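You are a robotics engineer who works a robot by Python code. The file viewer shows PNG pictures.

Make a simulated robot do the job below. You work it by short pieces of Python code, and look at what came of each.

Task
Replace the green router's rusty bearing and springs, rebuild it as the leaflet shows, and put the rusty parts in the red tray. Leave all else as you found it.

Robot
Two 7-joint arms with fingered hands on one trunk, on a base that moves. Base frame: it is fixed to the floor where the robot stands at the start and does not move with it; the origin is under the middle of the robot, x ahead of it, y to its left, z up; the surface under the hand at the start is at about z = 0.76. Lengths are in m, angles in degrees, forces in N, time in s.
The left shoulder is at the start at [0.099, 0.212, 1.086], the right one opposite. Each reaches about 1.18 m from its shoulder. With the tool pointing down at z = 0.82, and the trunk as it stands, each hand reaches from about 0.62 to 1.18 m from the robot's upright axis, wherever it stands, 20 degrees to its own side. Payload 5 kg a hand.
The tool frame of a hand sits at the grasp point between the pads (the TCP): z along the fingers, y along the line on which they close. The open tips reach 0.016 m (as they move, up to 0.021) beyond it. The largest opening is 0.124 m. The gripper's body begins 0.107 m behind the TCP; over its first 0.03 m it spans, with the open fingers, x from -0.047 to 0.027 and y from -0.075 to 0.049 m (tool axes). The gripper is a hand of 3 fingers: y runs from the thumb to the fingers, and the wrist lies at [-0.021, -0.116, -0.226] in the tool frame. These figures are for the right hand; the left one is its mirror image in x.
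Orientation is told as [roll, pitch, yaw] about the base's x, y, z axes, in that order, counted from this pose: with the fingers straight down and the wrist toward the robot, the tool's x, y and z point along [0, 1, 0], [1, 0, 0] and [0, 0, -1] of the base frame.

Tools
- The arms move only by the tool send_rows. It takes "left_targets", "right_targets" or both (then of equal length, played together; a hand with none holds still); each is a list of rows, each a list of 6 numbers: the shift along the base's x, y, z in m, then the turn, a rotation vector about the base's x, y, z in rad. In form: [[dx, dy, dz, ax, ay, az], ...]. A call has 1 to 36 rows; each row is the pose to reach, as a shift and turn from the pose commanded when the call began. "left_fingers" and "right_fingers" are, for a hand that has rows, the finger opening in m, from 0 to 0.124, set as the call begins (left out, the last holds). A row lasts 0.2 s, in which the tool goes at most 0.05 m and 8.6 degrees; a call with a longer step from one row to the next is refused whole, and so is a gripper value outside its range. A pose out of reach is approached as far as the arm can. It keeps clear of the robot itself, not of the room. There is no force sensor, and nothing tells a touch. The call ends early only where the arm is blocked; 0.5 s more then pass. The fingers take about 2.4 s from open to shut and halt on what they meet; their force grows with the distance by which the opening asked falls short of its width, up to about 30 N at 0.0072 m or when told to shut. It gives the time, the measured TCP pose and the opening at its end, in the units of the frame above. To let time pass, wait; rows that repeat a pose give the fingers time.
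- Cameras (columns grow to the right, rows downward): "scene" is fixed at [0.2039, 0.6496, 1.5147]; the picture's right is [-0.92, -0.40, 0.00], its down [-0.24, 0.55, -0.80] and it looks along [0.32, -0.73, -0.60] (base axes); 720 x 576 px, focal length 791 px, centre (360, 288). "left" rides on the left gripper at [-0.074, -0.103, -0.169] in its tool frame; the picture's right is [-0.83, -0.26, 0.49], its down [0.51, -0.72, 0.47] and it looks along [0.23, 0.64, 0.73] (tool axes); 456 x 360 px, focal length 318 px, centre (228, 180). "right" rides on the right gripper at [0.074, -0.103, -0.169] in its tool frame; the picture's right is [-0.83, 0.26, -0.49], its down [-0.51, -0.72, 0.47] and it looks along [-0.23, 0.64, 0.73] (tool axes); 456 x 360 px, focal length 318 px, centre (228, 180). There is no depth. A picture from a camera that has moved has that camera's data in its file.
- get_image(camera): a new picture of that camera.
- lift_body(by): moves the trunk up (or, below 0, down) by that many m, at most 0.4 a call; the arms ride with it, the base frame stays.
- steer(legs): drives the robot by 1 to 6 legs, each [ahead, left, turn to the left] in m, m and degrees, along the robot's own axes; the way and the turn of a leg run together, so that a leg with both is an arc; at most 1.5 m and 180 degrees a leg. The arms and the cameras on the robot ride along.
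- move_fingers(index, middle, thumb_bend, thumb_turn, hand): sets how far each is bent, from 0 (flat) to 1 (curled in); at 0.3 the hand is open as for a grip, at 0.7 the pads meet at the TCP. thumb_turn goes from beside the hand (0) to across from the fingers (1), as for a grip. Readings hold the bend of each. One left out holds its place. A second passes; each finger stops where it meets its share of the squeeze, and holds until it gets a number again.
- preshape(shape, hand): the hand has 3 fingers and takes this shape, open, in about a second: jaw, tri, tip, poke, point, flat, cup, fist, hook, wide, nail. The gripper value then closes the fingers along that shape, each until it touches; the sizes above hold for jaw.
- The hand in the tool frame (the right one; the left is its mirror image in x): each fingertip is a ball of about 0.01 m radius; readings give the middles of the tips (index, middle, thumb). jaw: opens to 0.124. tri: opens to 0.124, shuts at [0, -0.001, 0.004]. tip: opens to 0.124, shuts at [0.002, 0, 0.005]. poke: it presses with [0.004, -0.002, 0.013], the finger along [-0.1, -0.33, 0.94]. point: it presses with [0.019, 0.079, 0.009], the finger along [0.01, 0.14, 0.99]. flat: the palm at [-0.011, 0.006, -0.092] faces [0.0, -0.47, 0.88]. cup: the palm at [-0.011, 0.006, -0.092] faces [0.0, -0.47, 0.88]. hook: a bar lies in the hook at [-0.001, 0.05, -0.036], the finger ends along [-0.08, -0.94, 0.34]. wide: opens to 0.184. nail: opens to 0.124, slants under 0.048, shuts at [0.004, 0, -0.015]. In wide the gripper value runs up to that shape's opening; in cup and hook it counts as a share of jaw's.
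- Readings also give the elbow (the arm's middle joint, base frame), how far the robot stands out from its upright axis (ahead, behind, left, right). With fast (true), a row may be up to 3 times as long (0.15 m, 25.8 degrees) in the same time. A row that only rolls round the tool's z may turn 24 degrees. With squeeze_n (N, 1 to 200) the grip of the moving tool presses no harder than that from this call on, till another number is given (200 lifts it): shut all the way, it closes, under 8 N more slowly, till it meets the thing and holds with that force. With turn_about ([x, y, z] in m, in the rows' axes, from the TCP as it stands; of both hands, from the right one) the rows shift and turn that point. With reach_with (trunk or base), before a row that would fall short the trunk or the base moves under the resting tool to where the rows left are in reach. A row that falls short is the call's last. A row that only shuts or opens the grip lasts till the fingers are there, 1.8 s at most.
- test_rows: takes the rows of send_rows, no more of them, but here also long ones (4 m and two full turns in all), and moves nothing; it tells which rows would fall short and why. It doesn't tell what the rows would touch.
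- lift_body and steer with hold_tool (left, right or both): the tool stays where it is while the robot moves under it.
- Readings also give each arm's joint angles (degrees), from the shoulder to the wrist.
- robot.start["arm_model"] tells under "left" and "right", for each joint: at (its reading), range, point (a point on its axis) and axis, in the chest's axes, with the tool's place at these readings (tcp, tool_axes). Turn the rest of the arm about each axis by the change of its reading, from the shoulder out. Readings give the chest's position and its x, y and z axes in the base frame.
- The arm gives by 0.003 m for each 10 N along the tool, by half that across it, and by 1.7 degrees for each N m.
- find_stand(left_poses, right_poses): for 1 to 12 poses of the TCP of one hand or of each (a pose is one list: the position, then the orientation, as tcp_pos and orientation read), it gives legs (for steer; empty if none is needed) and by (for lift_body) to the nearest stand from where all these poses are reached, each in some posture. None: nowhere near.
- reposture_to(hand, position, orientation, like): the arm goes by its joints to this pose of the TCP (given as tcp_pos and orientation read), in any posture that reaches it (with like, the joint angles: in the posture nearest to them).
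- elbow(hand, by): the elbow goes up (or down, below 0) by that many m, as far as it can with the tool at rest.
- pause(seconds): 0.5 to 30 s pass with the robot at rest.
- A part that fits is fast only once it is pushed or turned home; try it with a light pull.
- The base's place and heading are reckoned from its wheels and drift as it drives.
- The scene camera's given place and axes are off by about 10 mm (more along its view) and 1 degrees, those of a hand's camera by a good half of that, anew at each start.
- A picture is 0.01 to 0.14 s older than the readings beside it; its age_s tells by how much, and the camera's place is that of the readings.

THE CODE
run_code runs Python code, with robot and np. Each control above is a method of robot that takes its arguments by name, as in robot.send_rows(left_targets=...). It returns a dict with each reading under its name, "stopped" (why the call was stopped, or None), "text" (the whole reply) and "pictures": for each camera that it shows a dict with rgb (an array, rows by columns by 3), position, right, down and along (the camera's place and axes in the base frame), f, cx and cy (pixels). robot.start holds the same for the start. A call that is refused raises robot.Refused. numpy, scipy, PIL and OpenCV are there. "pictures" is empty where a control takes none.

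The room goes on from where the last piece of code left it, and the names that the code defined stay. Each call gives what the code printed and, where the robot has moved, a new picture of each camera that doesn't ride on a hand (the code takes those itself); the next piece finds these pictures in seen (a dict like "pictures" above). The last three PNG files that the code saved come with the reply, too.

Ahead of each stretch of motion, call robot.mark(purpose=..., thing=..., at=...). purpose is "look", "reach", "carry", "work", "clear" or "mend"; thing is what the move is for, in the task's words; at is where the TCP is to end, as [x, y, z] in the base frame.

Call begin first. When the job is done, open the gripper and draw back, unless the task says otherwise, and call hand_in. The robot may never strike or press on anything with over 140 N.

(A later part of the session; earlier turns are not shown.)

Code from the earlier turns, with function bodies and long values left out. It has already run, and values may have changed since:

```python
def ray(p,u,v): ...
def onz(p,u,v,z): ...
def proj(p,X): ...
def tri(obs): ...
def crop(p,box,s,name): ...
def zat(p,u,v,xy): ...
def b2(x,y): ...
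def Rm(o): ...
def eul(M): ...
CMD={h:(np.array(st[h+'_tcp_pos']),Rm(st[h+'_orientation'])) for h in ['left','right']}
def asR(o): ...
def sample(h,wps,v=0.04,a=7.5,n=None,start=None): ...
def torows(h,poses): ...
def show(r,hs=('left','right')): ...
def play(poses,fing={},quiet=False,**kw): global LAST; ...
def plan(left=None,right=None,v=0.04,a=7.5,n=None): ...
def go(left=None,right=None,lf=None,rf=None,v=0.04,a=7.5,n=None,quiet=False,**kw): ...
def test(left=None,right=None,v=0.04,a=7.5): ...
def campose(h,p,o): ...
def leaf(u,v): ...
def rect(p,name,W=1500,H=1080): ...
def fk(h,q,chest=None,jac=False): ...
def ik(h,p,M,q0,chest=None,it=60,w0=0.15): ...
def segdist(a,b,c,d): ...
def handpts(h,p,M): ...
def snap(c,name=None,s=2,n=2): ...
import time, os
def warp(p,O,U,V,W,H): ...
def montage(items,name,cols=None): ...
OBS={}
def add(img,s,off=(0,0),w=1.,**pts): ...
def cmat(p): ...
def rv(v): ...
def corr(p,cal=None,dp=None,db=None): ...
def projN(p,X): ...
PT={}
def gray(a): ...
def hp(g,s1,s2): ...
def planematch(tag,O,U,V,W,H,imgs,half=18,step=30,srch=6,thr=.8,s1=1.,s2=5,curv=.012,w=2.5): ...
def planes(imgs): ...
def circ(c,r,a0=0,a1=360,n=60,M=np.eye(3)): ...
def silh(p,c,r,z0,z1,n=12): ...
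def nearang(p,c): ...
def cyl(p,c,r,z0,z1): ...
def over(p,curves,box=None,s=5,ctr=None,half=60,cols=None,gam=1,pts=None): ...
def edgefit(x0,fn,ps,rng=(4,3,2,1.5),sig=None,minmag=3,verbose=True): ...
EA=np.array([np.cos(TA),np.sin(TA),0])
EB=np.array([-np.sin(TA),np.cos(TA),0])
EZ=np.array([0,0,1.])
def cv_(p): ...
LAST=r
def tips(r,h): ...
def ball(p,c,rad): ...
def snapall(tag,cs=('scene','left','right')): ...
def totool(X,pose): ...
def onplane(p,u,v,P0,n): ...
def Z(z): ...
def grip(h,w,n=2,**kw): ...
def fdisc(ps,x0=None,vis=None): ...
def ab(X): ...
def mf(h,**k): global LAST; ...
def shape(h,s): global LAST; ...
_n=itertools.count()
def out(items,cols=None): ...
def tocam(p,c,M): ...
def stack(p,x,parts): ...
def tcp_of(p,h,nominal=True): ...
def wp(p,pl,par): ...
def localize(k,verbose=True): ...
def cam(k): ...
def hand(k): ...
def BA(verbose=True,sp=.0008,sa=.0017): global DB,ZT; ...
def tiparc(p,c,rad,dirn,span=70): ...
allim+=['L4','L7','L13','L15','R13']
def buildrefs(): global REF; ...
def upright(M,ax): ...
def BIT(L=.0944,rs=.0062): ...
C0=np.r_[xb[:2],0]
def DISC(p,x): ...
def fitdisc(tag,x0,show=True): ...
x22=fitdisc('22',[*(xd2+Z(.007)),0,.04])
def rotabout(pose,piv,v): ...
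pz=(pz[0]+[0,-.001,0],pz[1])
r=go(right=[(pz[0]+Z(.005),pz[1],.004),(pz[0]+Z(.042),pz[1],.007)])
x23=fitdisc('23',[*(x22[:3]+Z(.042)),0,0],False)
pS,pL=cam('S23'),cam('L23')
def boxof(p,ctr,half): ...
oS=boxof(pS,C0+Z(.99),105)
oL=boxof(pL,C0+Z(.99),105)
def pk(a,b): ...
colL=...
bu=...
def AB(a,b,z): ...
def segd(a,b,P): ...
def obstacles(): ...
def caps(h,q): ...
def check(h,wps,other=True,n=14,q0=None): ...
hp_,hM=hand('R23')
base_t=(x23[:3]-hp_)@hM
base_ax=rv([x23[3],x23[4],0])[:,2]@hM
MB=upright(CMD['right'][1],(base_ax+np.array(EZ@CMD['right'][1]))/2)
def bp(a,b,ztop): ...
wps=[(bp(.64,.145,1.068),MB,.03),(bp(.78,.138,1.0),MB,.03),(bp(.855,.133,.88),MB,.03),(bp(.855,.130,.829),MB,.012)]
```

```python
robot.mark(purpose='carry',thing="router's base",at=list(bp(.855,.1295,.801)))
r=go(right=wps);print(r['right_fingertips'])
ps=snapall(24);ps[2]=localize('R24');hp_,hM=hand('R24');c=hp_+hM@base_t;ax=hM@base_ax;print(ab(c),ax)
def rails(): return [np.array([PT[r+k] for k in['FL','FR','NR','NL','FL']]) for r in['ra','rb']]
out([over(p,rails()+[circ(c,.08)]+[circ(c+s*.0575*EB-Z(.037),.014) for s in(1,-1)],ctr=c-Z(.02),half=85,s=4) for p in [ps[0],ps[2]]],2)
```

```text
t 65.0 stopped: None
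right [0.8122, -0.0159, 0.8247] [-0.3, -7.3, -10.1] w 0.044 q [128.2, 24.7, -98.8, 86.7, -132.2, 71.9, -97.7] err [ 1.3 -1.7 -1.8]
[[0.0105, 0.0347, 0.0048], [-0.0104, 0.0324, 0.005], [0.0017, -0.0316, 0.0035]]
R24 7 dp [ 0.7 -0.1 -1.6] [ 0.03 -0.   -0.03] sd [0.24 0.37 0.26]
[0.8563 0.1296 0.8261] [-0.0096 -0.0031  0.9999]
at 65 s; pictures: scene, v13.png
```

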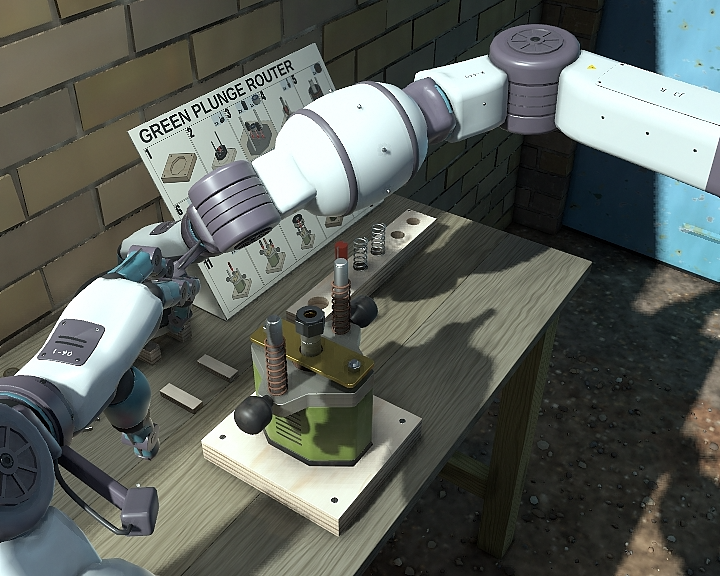

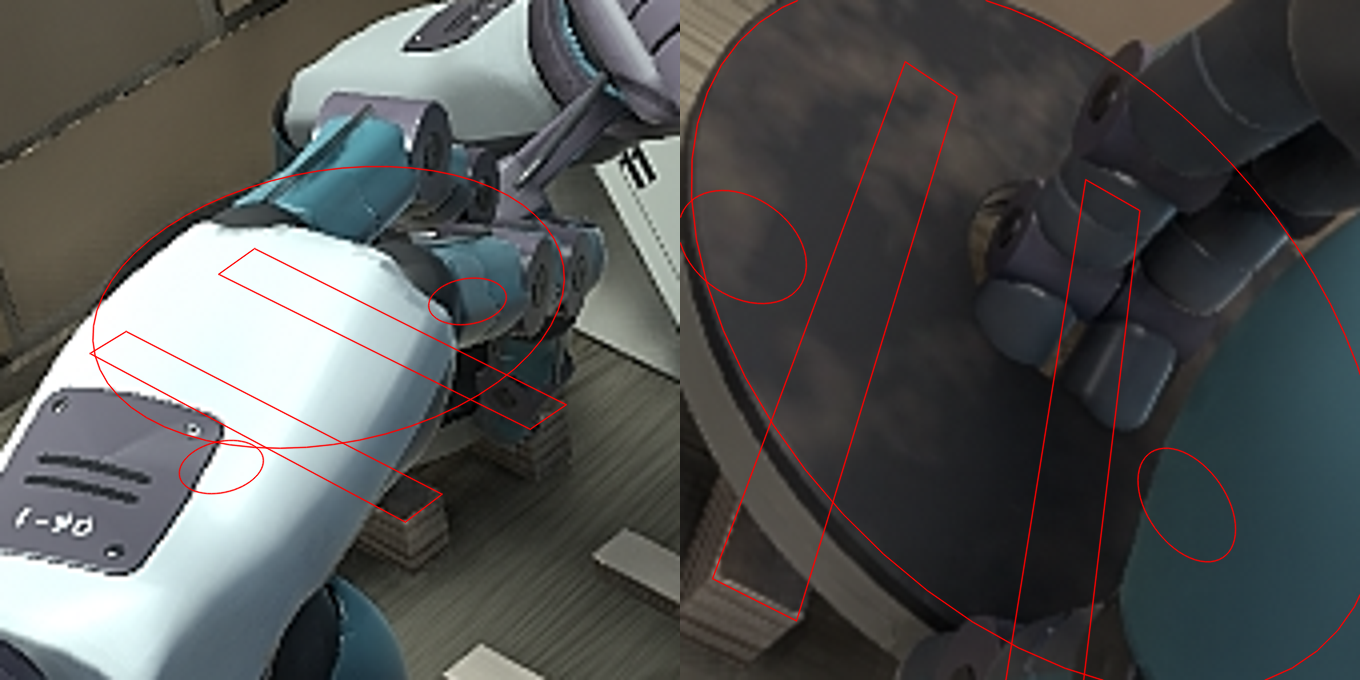

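```python
c=CMD['right'][0]-Z(.027)
robot.mark(purpose='carry',thing="router's base",at=list(c))
r=go(right=[(c+Z(.008),MB,.008),(c,MB,.004)]);print(r['right_fingertips'])
BASEREL=(c.copy(),MB.copy());snapall(25,['right'])
robot.mark(purpose='clear',thing="router's base",at=list(c+Z(.06)))
r=grip('right',.074,n=2)
r=go(right=[(c+Z(.025),MB,.012),(c+Z(.10)-.03*EA,MB)])
ps=snapall(26);ps[2]=localize('R26')
cB=AB(.856,.1296,.8005)
out([over(ps[2],rails()+[circ(cB,.08),circ(cB,.0258)],box=(0,0,456,360),s=2)])
for yaw,pit,pos in [(55,-35,[.535,-.13,1.03]),(40,-30,[.5,-.12,1.03]),(30,-25,[.48,-.1,1.04])]:
    cp=campose('right',pos,[0,pit,yaw]);print(yaw,cp['position'].round(2),[proj(cp,C0+v).round() for v in [Z(.92),Z(1.0),Z(1.0)+.058*EB,Z(.92)-.06*EA,Z(.92)+.06*EA]])
    check('right',[([.68,-.1,1.06],[0,-15,5]),(pos,[0,pit,yaw])])
```

```text
t 66.6 stopped: None
right [0.8115, -0.016, 0.8008] [-0.2, -7.4, -10.2] w 0.0442 q [126.5, 24.5, -99.5, 86.3, -134.0, 70.8, -96.5] err [ 0.6 -1.8  1.3]
[[0.0105, 0.0347, 0.0048], [-0.0104, 0.0331, 0.0038], [0.0017, -0.0316, 0.0035]]
right t 68.2 w 0.0738 tips [[0.0124, 0.0472, 0.0051], [-0.0124, 0.047, 0.005], [-0.0001, -0.0485, 0.0032]] err [ 0.8 -0.7 -0.6] [-0.1, -7.4, -10.2] None
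t 69.9 stopped: None
right [0.783, -0.0087, 0.9012] [0.0, -7.5, -10.1] w 0.0738 q [134.7, 26.3, -97.3, 92.6, -127.0, 77.2, -97.5] err [1.6 0.1 1.7]
R26 15 dp [-1.1  0.3 -2.1] [ 0.08  0.02 -0.1 ] sd [0.3  0.37 0.29]
55 [ 0.37 -0.24  1.11] [array([ 92., 206.]), array([127., 146.]), array([119., 126.]), array([ 33., 189.]), array([140., 219.])]
right ikerr 0.0443 [  96.   69.  -44.  129.  -90.   38. -170.] {}
40 [ 0.32 -0.17  1.12] [array([ 92., 195.]), array([125., 135.]), array([106., 106.]), array([ 31., 188.]), array([138., 200.])]
right ikerr 0.0 [ 134.   74.  -83.  140. -118.   40. -136.] {'other': (0.079, 'cam')}
30 [ 0.3  -0.12  1.15] [array([ 94., 197.]), array([127., 139.]), array([100., 104.]), array([ 35., 201.]), array([139., 194.])]
right ikerr 0.0194 [ 134.   67.  -77.  142. -122.   60. -121.] {'other': (0.079, 'cam')}
at 70 s; pictures: scene, v14.png
```

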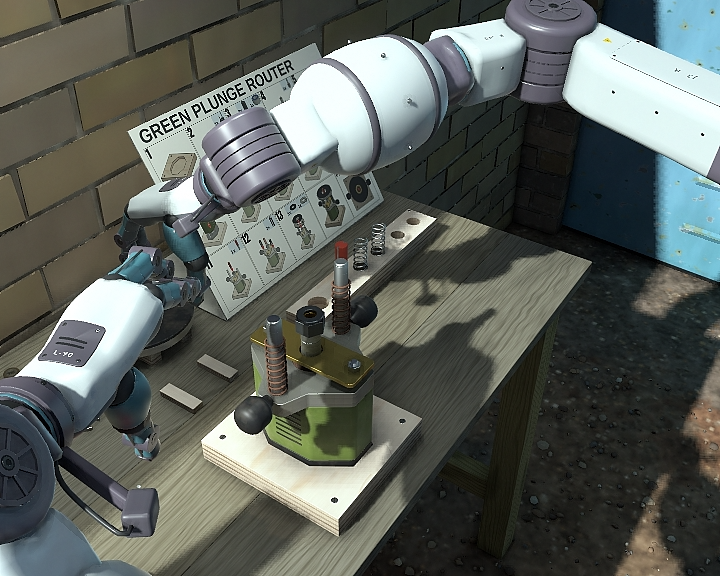

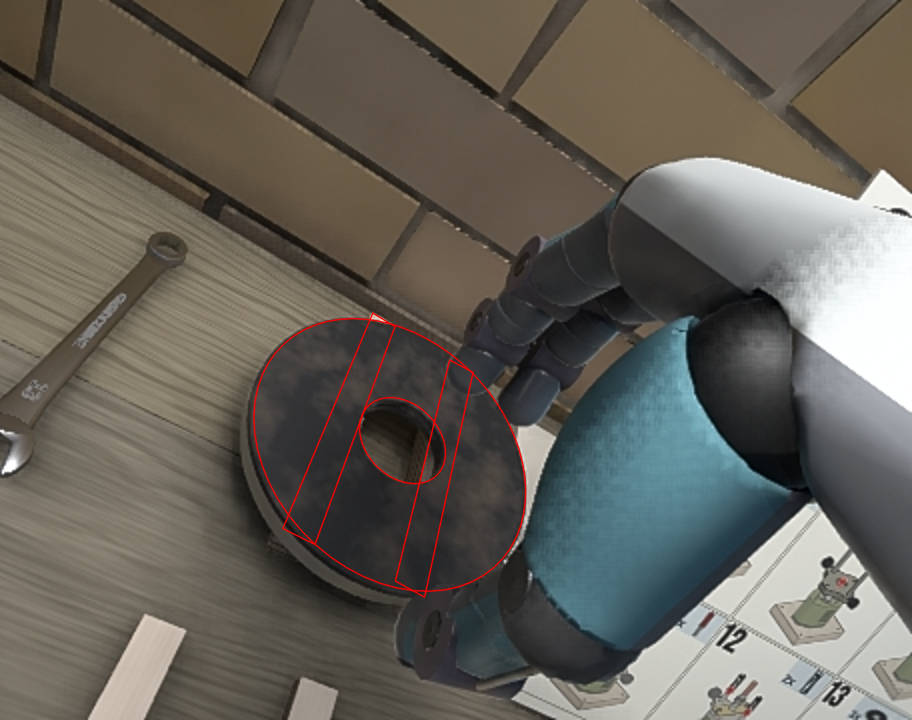

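```python
X,e=tri([(cam('L1'),611/2,461/2),(cam('L0'),689/2,630/2)]);print(X,e)
TR=np.array([onz(cam('L1'),u/2,v/2,.789) for u,v in [(612,458),(490,539),(581,712),(724,625)]]);print(TR,TR.mean(0),np.linalg.norm(np.roll(TR,1,0)-TR,axis=1))
TA=np.radians(-9.2);EA2=np.array([np.cos(TA),np.sin(TA),0]);EB2=np.array([-np.sin(TA),np.cos(TA),0])
cL=C0+.058*EB2;cR=C0-.058*EB2
pS,pL=cam('S26'),localize('L26')
SPR=[('s',.0105,.905,.977),('c',.0105,.977),('c',.0055,1.004),('s',.008,.98,.994),('n',.0105,.905)]
out([over(p,stack(p,cL,SPR)+stack(p,cR,SPR),ctr=C0+Z(.955),half=70,s=6) for p in [pS,pL]],2)
WR=([.515,-.135,1.035],[0,-28,40])
oS1=[0,0,-40]
q=check('left',[(cL+[0,.05,1.06],[0,-12,-50]),(cL+Z(1.03),oS1),(cL+Z(.97),oS1),(cL+Z(1.09),oS1)])
check('left',[(cL+Z(1.09),oS1),([.58,.3,1.0],[-25,0,-20]),([.6,.39,.81],[-55,0,0])],q0=q)
test(left=[(cL+[0,.05,1.06],[0,-12,-50]),(cL+Z(.97),oS1),(cL+Z(1.09),oS1),([.58,.3,1.0],[-25,0,-20]),([.6,.39,.81],[-55,0,0])],right=[([.68,-.1,1.06],[0,-15,5]),WR])
```

```text
[0.6504 0.3246 0.7861] [array([-0.6,  0.2]), array([ 0.7, -0.3])]
[[0.6506 0.3218 0.789 ]
 [0.6377 0.4288 0.789 ]
 [0.5118 0.4068 0.789 ]
 [0.5249 0.3066 0.789 ]] [0.5813 0.366  0.789 ] [0.1267 0.1078 0.1277 0.101 ]
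L26 154 dp [-0.7  0.6 -2.7] [-0.03 -0.08  0.  ] sd [0.26 0.2  0.3 ]
left ikerr 0.0 [125.  49. -56. 116.  87. -87.  27.] {'cols': (0.024, 'hand'), 'other': (0.032, 'hand')}
left ikerr 0.0 [ 65.  80. -40. 100. 133. -34.   4.] {'table': (0.052, 'hand'), 'other': (0.061, 'hand')}
every row is in reach
left fingertips at the last pose, as now bent (base frame): [[0.67, 0.382, 0.815], [0.671, 0.395, 0.794], [0.527, 0.388, 0.808]]
right fingertips at the last pose, as now bent (base frame): [[0.541, -0.099, 1.053], [0.557, -0.117, 1.053], [0.484, -0.162, 1.01]]
at 70 s; pictures: scene, v15.png
```

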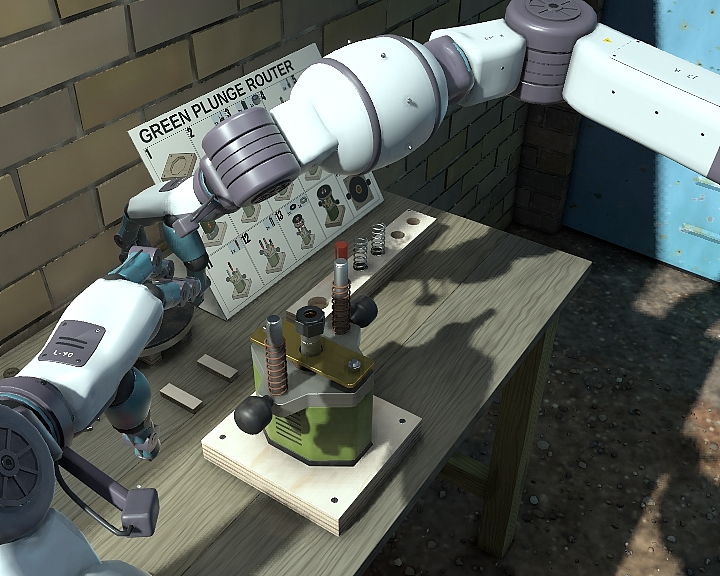

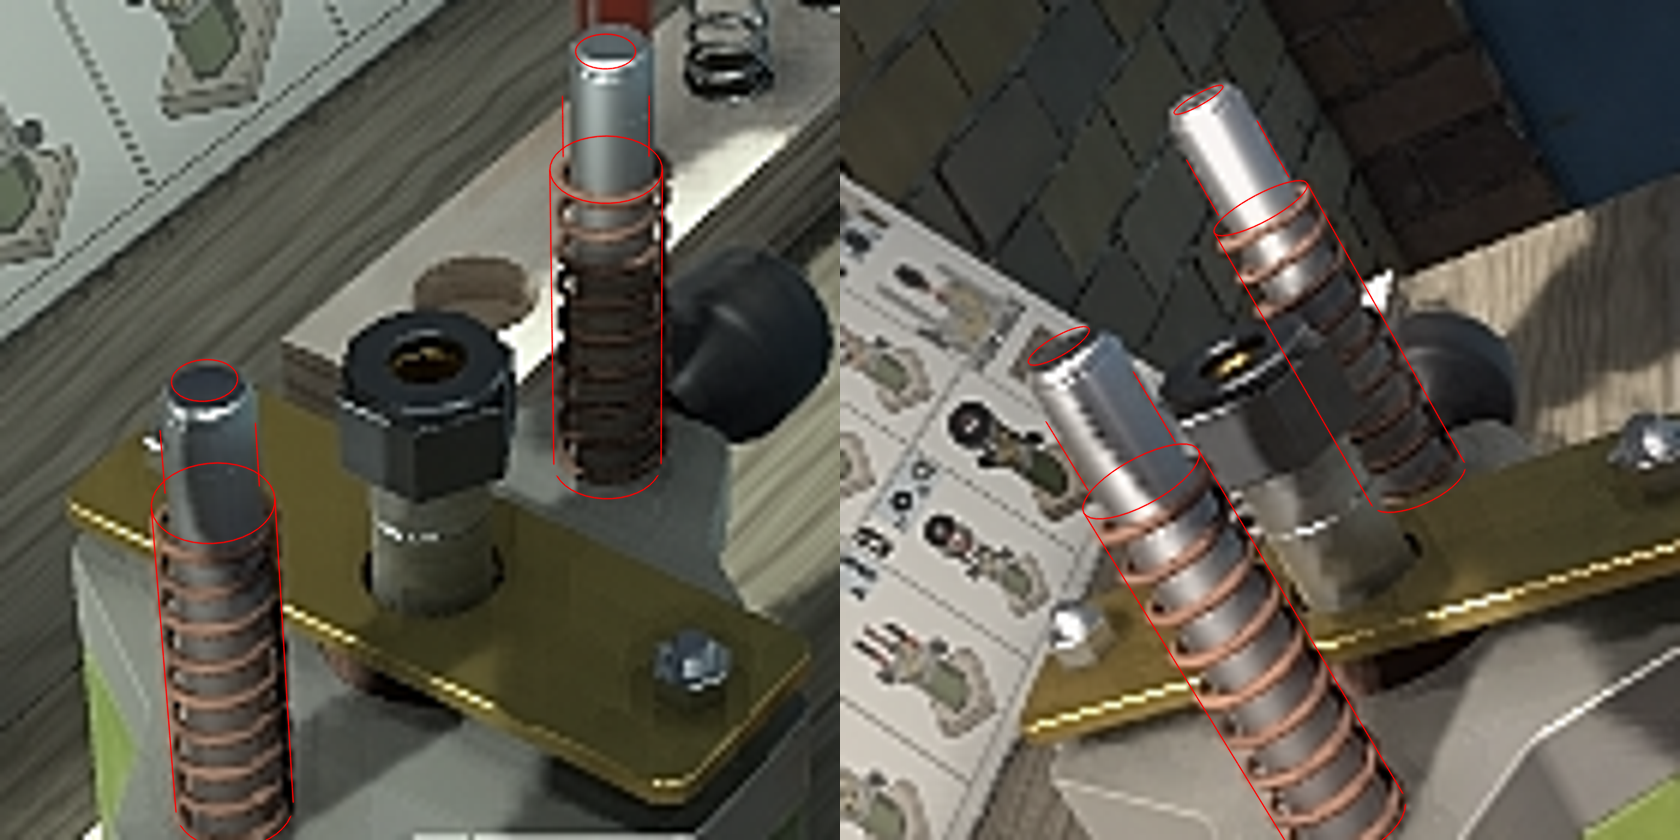

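```python
def ydir(o): return asR(o)[:,1]
gS=cL-.002*ydir(oS1)+Z(.968)
robot.mark(purpose='reach',thing="left rusty spring",at=list(gS))
shape('left','tri')
pl=plan(right=[([.72,-.07,1.01],[0,-12,0]),([.62,-.13,1.05],[0,-20,20]),WR])
N=len(pl['right']);pl['left']=[CMD['left']]*3+sample('left',[(gS+[0,.04,.082],[0,-10,-50]),(gS+Z(.06),oS1,.02),(gS+Z(.03),oS1,.014)],n=N-1)
pl['right']+=[pl['right'][-1]]*2
r=play(pl,{'left':.046});print(r['left_fingertips'])
snapall(27);ps=[cam('S27'),localize('L27'),localize('R27')];hp_,hM=hand('L27');print(hp_-CMD['left'][0]);T=hp_+np.array(r['left_fingertips'])@hM.T
out([over(p,stack(p,cL,SPR)+stack(p,cR,SPR)+[ball(p,t,.0095) for t in T],ctr=C0+Z(.965),half=85,s=4) for p in ps],3)
```

```text
left tri 0.1221 [[-0.0126, 0.0714, 0.0044], [0.0125, 0.071, 0.0041], [-0.0002, -0.0723, 0.0014]]
t 73.8 stopped: None
right [0.5156, -0.1393, 1.0365] [-0.1, -27.9, 40.0] w 0.0738 q [139.0, 74.1, -88.5, 136.4, -112.1, 39.1, -141.9] err [ 0.6 -4.3  1.5]
left [0.5447, 0.1129, 0.9972] [0.2, -0.1, -39.8] w 0.0462 q [98.6, 40.3, -34.8, 121.9, 71.1, -98.0, 23.1] err [-2.  -1.1 -0.8]
[[-0.0123, 0.0318, 0.0045], [0.0113, 0.0332, 0.0049], [-0.0001, -0.0339, 0.003]]
L27 49 dp [-0.4 -1.4 -0.4] [ 0.12  0.07 -0.22] sd [0.39 0.37 0.45]
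R27 31 dp [ 0.2  1.1 -0.8] [ 0.15  0.01 -0.17] sd [0.38 0.42 0.36]
[-0.0028 -0.0006 -0.0006]
at 74 s; pictures: scene
```

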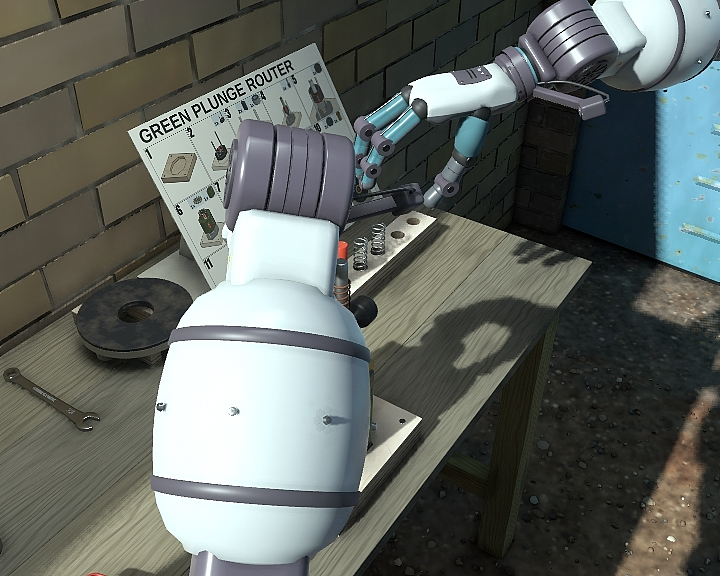

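```python
def out(items,cols=None):
    montage(items,f'v{next(_n)}.png',cols);time.sleep(.05)
out([over(p,stack(p,cL,SPR)+stack(p,cR,SPR)+[ball(p,t,.0095) for t in T],ctr=C0+Z(.965),half=100,s=4) for p in ps[1:]],2)
```

```text
at 74 s; pictures: v17.png
```

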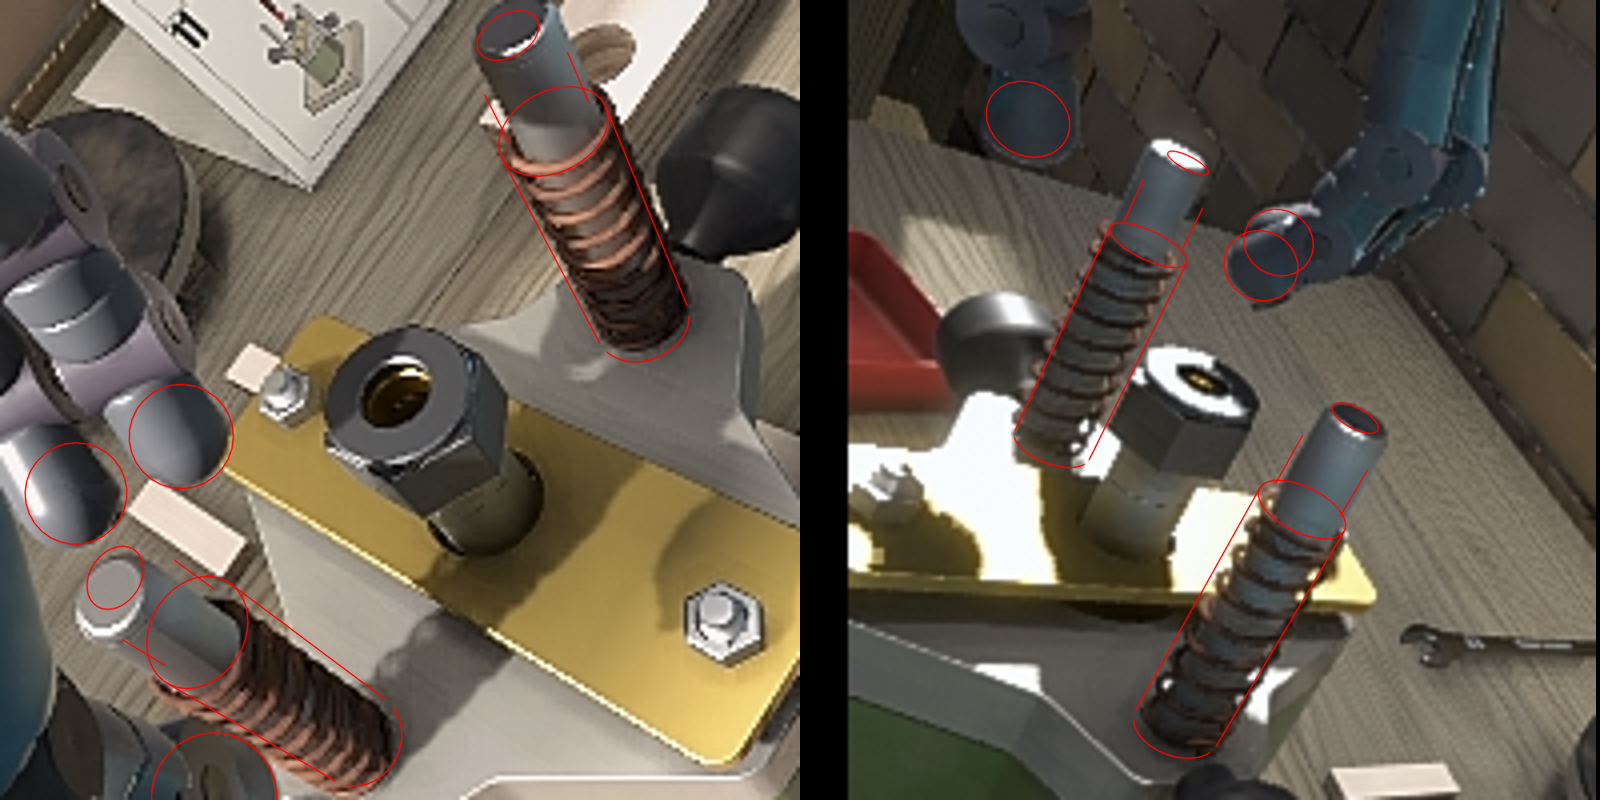

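```python
oL=boxof(ps[1],C0+Z(.965),100);oR=boxof(ps[2],C0+Z(.965),100)-[200,0]
add('L27',4,oL,2,cLt=(108,595),cRt=(511,33),colt=(397,392),stN=(716,608),stF=(278,383))
add('R27',4,oR,2,cLt=(1177,156),cRt=(1354,418),colt=(1198,380))
oS=boxof(pS,C0+Z(.955),70);oL2=boxof(pL,C0+Z(.955),70)-[140,0]
add('S26',6,oS,2,cLt=(209,383),cRt=(610,48),colt=(428,361),stN=(692,648))
add('L26',6,oL2,2,cLt=(1062,349),cRt=(1198,99),colt=(1238,365),stN=(1658,428),stF=(1070,617))
allim+=['L26','L27','R27','R26','R16']
planes(allim);BA(verbose=False);buildrefs()
for k in ['cLt','cRt','colt','stN','stF']: print(k,PT[k],ab(PT[k]-C0),[ (i,(projN(cam(i),PT[k])-OBS[k][i][:2]).round(1)) for i in OBS[k]])
print(hand('L27')[0]-CMD['left'][0])
d=PT['cLt']-PT['cRt'];print(np.linalg.norm(d),np.degrees(np.arctan2(-d[0],d[1])),(PT['cLt']+PT['cRt'])/2)
```

```text
lf {'S0': 82, 'L0': 0, 'L1': 0, 'L2': 59, 'R0': 47, 'R1': 37, 'R2': 28, 'R3': 14, 'leaf1': 36, 'R4': 7, 'R12': 2, 'R15': 2, 'R7': 4, 'L4': 52, 'L7': 43, 'L13': 58, 'L15': 59, 'R13': 2, 'L26': 54, 'L27': 21, 'R27': 6, 'R26': 4, 'R16': 23}
tb {'S0': 9, 'L0': 28, 'L1': 29, 'L2': 22, 'R0': 4, 'R1': 0, 'R2': 6, 'R3': 4, 'leaf1': 0, 'R4': 38, 'R12': 26, 'R15': 10, 'R7': 39, 'L4': 22, 'L7': 21, 'L13': 22, 'L15': 23, 'R13': 30, 'L26': 13, 'L27': 5, 'R27': 4, 'R26': 4, 'R16': 6}
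scene [-5.4 -3.6 18.9] [-0.27 -0.5  -1.1 ] +- [1.2 1.2 1.3] [0.07 0.07 0.08]
left [ 4.3  6.3 -3.9] [-0.65  0.1  -0.48] +- [0.8 0.7 0.7] [0.08 0.08 0.07]
right [-5.7  1.  -5.2] [0.05 1.26 0.45] +- [0.5 0.5 0.6] [0.08 0.08 0.06]
base [-0.0003 -0.0007 -0.001 ] table 0.7628634432628951
cLt [0.5467 0.1152 1.0051] [-0.0031  0.0601  1.0051] [('L27', array([-0. , -0.5])), ('R27', array([ 0.3, -0.7])), ('S26', array([-0.5,  0.7])), ('L26', array([0.7, 0.2]))]
cRt [ 0.5292 -0.0026  1.0045] [ 0.0008 -0.0589  1.0045] [('L27', array([-0.3, -0.4])), ('R27', array([-0.2, -0. ])), ('S26', array([0., 0.])), ('L26', array([0.6, 0.4]))]
colt [0.5372 0.0559 0.9709] [-0.0018  0.      0.9709] [('L27', array([0.1, 0.8])), ('R27', array([0.3, 0.4])), ('S26', array([ 0. , -0.1])), ('L26', array([-0.5, -1.3]))]
stN [0.4813 0.0634 0.9299] [-0.0582 -0.0025  0.9299] [('L27', array([0.4, 0.2])), ('S26', array([-0.1, -0.2])), ('L26', array([-2.1,  0.8]))]
stF [0.5961 0.0464 0.9299] [0.0578 0.0013 0.9299] [('L27', array([0.1, 0.1])), ('L26', array([-0.2, -0. ]))]
[-0.0029 -0.0006 -0.0006]
0.1190756234390076 -8.41475125420292 [0.538  0.0563 1.0048]
at 74 s; pictures: none, as the robot has not moved
```

```python
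C0=np.array([.5379,.0561,0]);TA=np.radians(-8.5);EA2=np.array([np.cos(TA),np.sin(TA),0]);EB2=np.array([-np.sin(TA),np.cos(TA),0])
cL=np.r_[PT['cLt'][:2],0];cR=np.r_[PT['cRt'][:2],0]
gS=cL-.002*ydir(oS1)+Z(.969)+[.0012,.0003,0]
robot.mark(purpose='reach',thing="left rusty spring",at=list(gS))
r=go(left=[(gS+Z(.018),oS1,.01),(gS,oS1,.008)])
r=grip('left',0,n=1,squeeze_n=10)
snapall(28)
robot.mark(purpose='carry',thing="left rusty spring",at=list(gS+Z(.115)))
r=go(left=[(gS+Z(.015),oS1,.008),(gS+Z(.115),oS1,.02)]);print(r['left_fingertips'])
snapall(29)
ps=[cam('L28'),cam('R28'),cam('L29'),cam('R29')]
out([over(p,[],ctr=cL+Z(.97 if i<2 else 1.04),half=75,s=3) for i,p in enumerate(ps)],4)
```

```text
t 75.0 stopped: None
left [0.545, 0.1184, 0.9675] [0.2, 0.0, -39.8] w 0.0462 q [95.2, 41.7, -35.1, 123.0, 69.3, -95.6, 22.0] err [-1.3  1.7 -1.5]
left t 77.2 w 0.0125 tips [[-0.0117, 0.0158, 0.005], [0.0115, 0.0141, 0.0047], [0.0001, -0.0178, 0.0029]] err [-1.4  0.6 -0.3] [0.2, -0.1, -39.8] None
t 79.1 stopped: None
left [0.545, 0.1163, 1.0803] [0.2, -0.1, -39.8] w 0.0143 q [109.2, 39.8, -36.1, 117.5, 77.7, -101.2, 24.8] err [-1.3 -0.4 -3.7]
[[-0.0117, 0.0158, 0.005], [0.0133, 0.0142, 0.0051], [0.0001, -0.0178, 0.0029]]
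at 79 s; pictures: scene, v18.png
```

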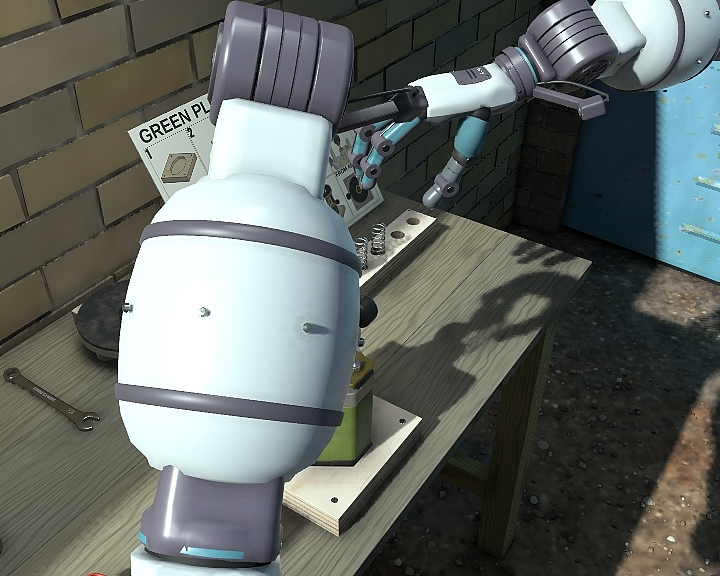

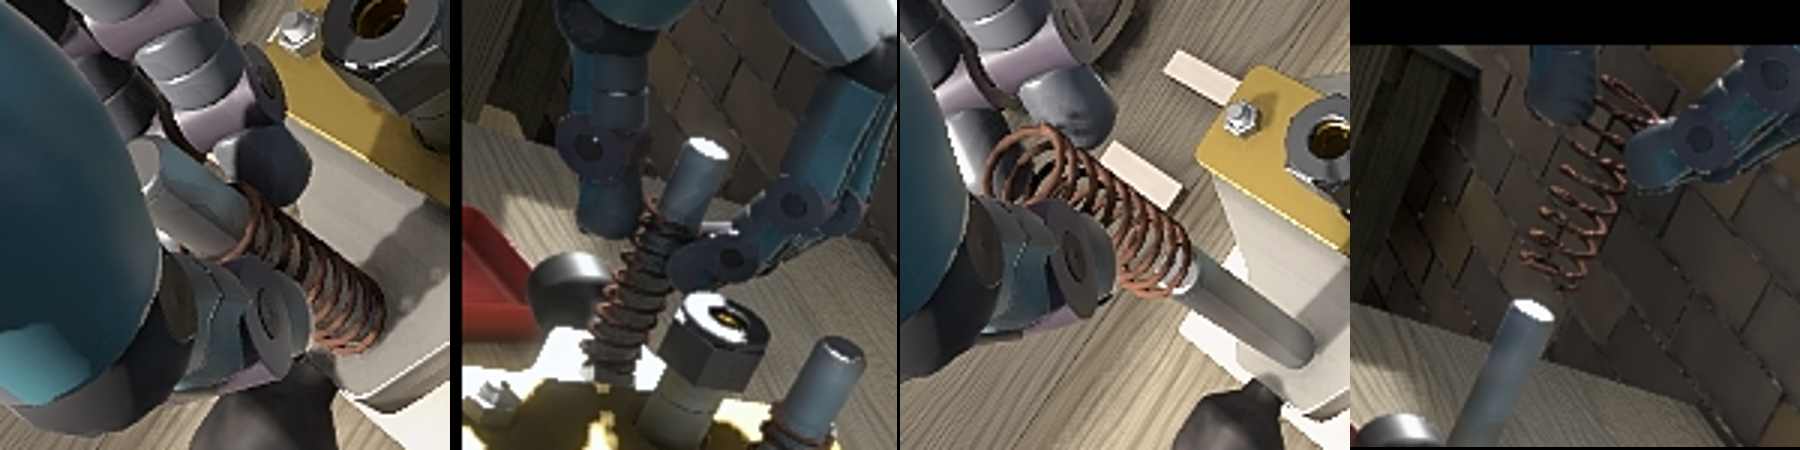

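```python
TC=np.array([.581,.366,0]);oT=[-57,0,-9]
gT=TC+.026*EA2+.0195*EB2+Z(.810)
robot.mark(purpose='carry',thing="left rusty spring",at=list(gT))
r=go(left=[([.565,.21,1.08],[-10,0,-32]),([.6,.35,.95],[-42,0,-14]),(gT+Z(.03),oT),(gT,oT,.012)])
snapall(30,['left','scene'])
robot.mark(purpose='clear',thing="left rusty spring",at=list(gT+Z(.06)))
r=grip('left',.046,n=2)
snapall(31,['left','scene'])
out([over(cam(k),[np.r_[TR,TR[:1]]],box=(0,0,456,360),s=2) for k in ['L30','L31']],2)
```

```text
t 82.3 stopped: None
left [0.6093, 0.3817, 0.8083] [-57.0, 0.0, -8.9] w 0.0144 q [52.6, 52.2, -1.4, 92.1, 105.2, -67.6, 11.2] err [-0.3  0.3 -1.7]
left t 84.3 w 0.0469 tips [[-0.0122, 0.0315, 0.0048], [0.0123, 0.034, 0.0054], [0.0017, -0.0341, 0.0025]] err [0.1 0.9 0.2] [-56.8, -0.1, -8.9] None
at 84 s; pictures: scene, v19.png
```

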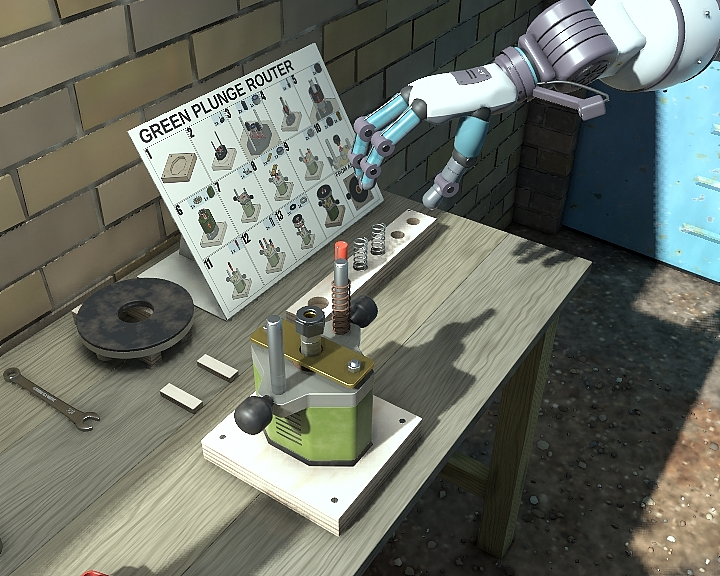

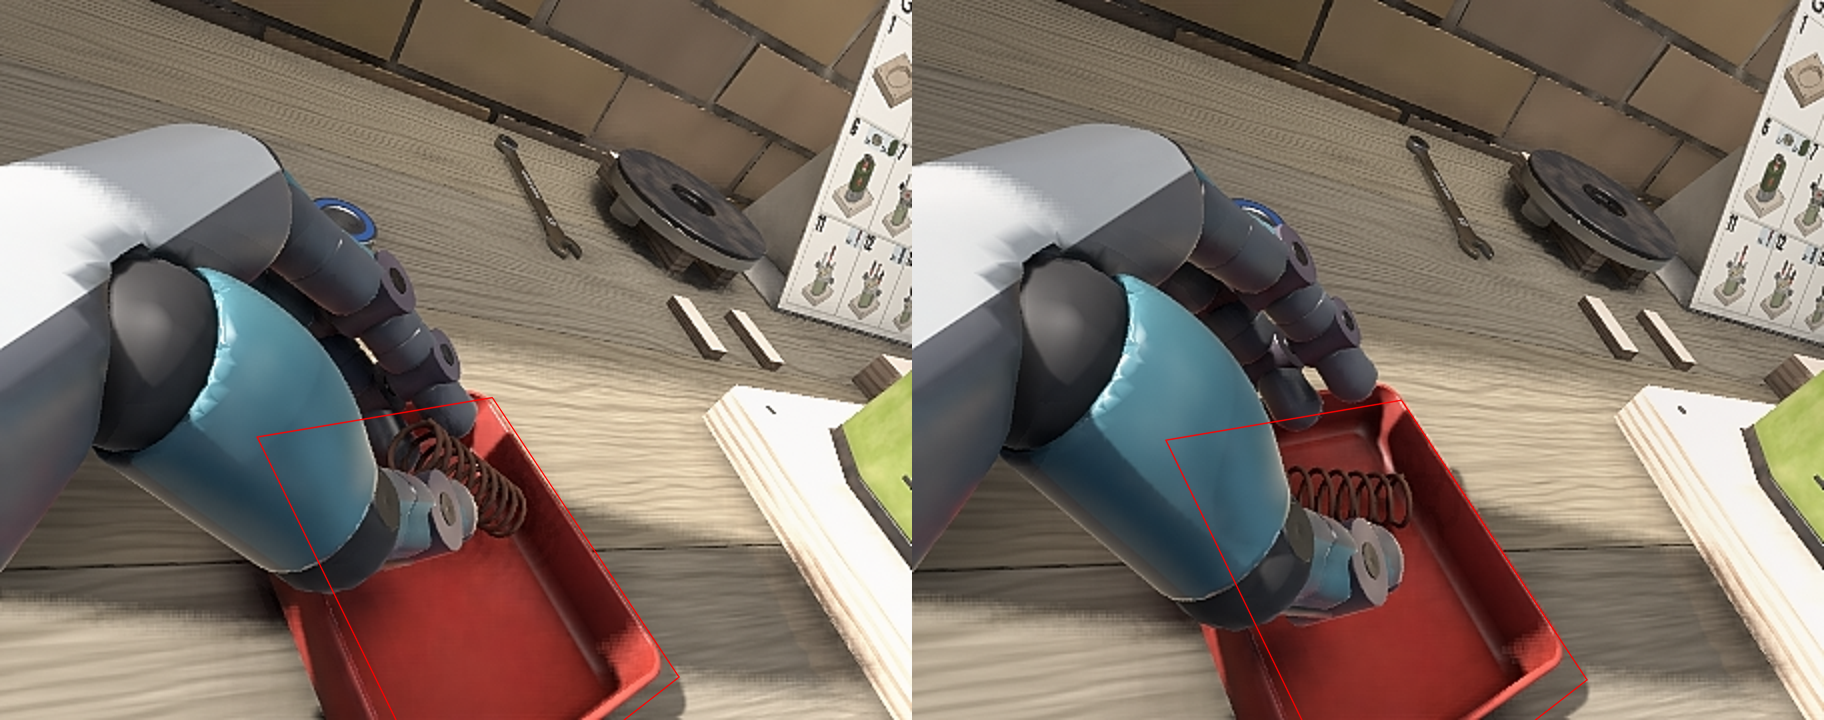

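```python
oS2=[0,0,-35]
gS=cR-.002*ydir(oS2)+Z(.969)+[.0012,-.0005,0]
wps=[(gT+Z(.04),oT,.025),([.6,.33,.98],[-36,0,-16]),([.56,.15,1.07],[-8,0,-30]),(gS+Z(.07)+[0,.015,0],oS2),(gS+Z(.03),oS2,.015)]
q=check('left',wps+[(gS,oS2),(gS+Z(.115),oS2)],n=20)
robot.mark(purpose='reach',thing="right rusty spring",at=list(gS))
r=go(left=wps)
snapall(32,['left','right']);ps=[localize('L32'),localize('R32')];hp_,hM=hand('L32');print(hp_-CMD['left'][0]);T=hp_+np.array(r['left_fingertips'])@hM.T
out([over(p,stack(p,cR,SPR)+[ball(p,t,.0095) for t in T],ctr=cR+Z(.975),half=75,s=4) for p in ps],2)
```

```text
left ikerr 0.0 [132.  38. -66. 118.  81. -86.  45.] {'cols': (0.034, 'hand'), 'table': (0.058, 'fore'), 'other': (0.026, 'hand')}
t 88.3 stopped: None
left [0.5278, -0.0028, 0.9988] [0.0, 0.0, -34.7] w 0.0461 q [106.8, 31.0, -47.4, 122.9, 64.1, -99.4, 40.2] err [-1.  -0.8 -0.2]
L32 71 dp [-0.2 -1.  -0.6] [ 0.1   0.03 -0.13] sd [0.29 0.28 0.41]
R32 120 dp [ 0.7 -0.1 -0.2] [ 0.08  0.03 -0.01] sd [0.2  0.19 0.17]
[-0.0023  0.0006 -0.0006]
at 88 s; pictures: scene, v20.png
```

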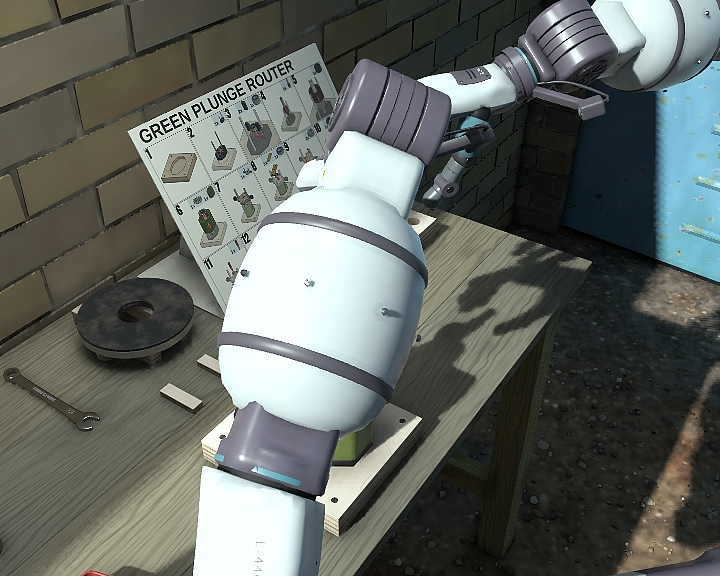

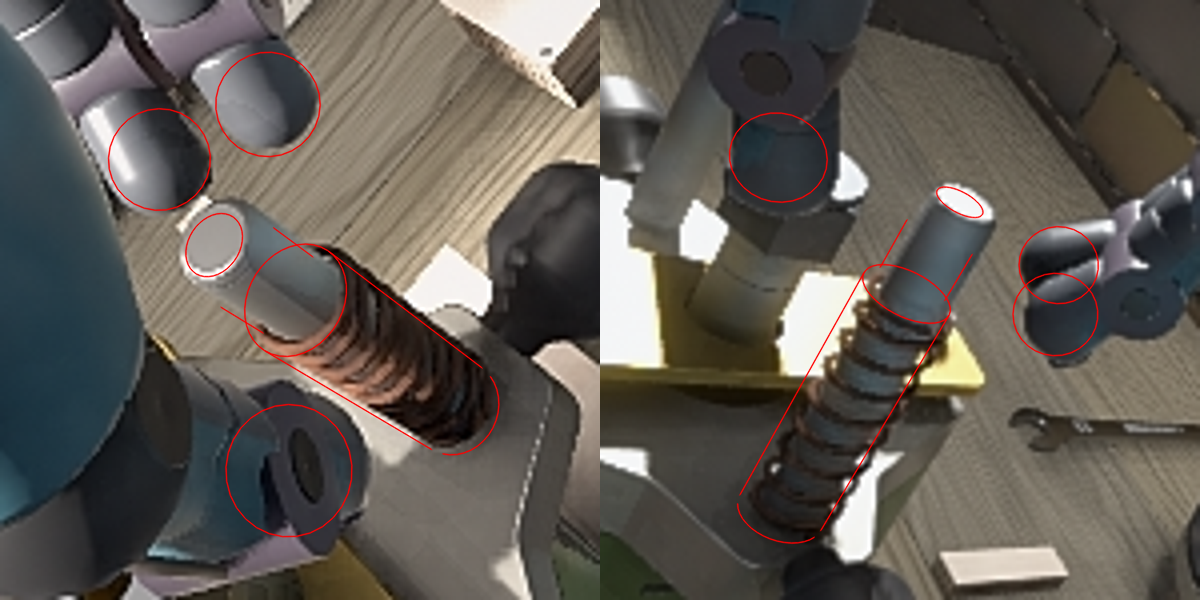

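```python
gS=gS+[.0007,0,0]
r=go(left=[(gS+Z(.018),oS2,.012),(gS,oS2,.008)])
r=grip('left',0,n=1,squeeze_n=10)
gT=TC-.004*EA2+.0195*EB2+Z(.8095)
robot.mark(purpose='carry',thing="right rusty spring",at=list(gT))
r=go(left=[(gS+Z(.015),oS2,.008),(gS+Z(.125),oS2,.02)]);print(r['left_fingertips'])
snapall(33,['left'])
ok=r['left_gripper_width']>.008
if ok:
    r=go(left=[([.55,.15,1.1],[-6,0,-30]),([.57,.25,1.06],[-22,0,-22]),([.58,.35,.94],[-45,0,-13]),(gT+Z(.03),oT),(gT,oT,.012)])
    robot.mark(purpose='clear',thing="right rusty spring",at=list(gT+Z(.06)))
    r=grip('left',.046,n=2)
snapall(34)
out([over(cam(k),[],box=(100,100,360,360),s=2) for k in ['L33','L34']],2)
def hexa(c,af,ang,z):
    t=np.radians(ang+30+60*np.arange(7));return np.c_[c[0]+af/np.sqrt(3)*np.cos(t),c[1]+af/np.sqrt(3)*np.sin(t),np.full(7,z)]
def ortho(p,c,half=.025,res=.0001):
    n=int(2*half/res);return warp(p,np.array(c)+[half,half,0],np.array([0,-res,0]),np.array([-res,0,0]),n,n)[0]
out([ortho(cam(k),C0+Z(.969)) for k in ['L27','R15','S34']]+[ortho(cam(k),np.r_[PT[s][:2],.927],.0125,.00005) for k,s in [('L27','stN'),('L27','stF'),('R3','stN')]],3)
```

```text
t 89.6 stopped: None
left [0.528, -0.0005, 0.9684] [-0.1, 0.0, -34.6] w 0.0461 q [104.0, 32.0, -48.5, 124.0, 61.6, -97.5, 39.8] err [-1.5  1.5 -0.6]
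left t 91.7 w 0.0132 tips [[-0.0126, 0.016, 0.0053], [0.0126, 0.0141, 0.0048], [0.0, -0.0172, 0.0029]] err [-1.1  1.1 -0.4] [-0.1, -0.1, -34.7] None
t 94.0 stopped: None
left [0.5282, -0.003, 1.0925] [0.0, 0.0, -34.7] w 0.0114 q [120.8, 31.5, -50.4, 117.5, 74.5, -99.1, 42.5] err [-1.3 -1.  -1.5]
[[-0.0126, 0.016, 0.0053], [0.0137, 0.0148, 0.0053], [-0.0002, -0.0169, 0.0037]]
t 97.8 stopped: None
left [0.5777, 0.3853, 0.8094] [-57.3, 0.1, -8.8] w 0.0117 q [50.6, 69.7, -16.7, 96.3, 125.8, -51.1, 2.7] err [-2.2 -0.6 -0.1]
left t 99.7 w 0.0428 tips [[-0.0128, 0.0332, 0.0044], [0.0122, 0.033, 0.0047], [-0.0005, -0.034, 0.0036]] err [-2.  -0.5 -0.4] [-57.2, 0.1, -8.8] None
at 100 s; pictures: scene, v21.png, v22.png
```

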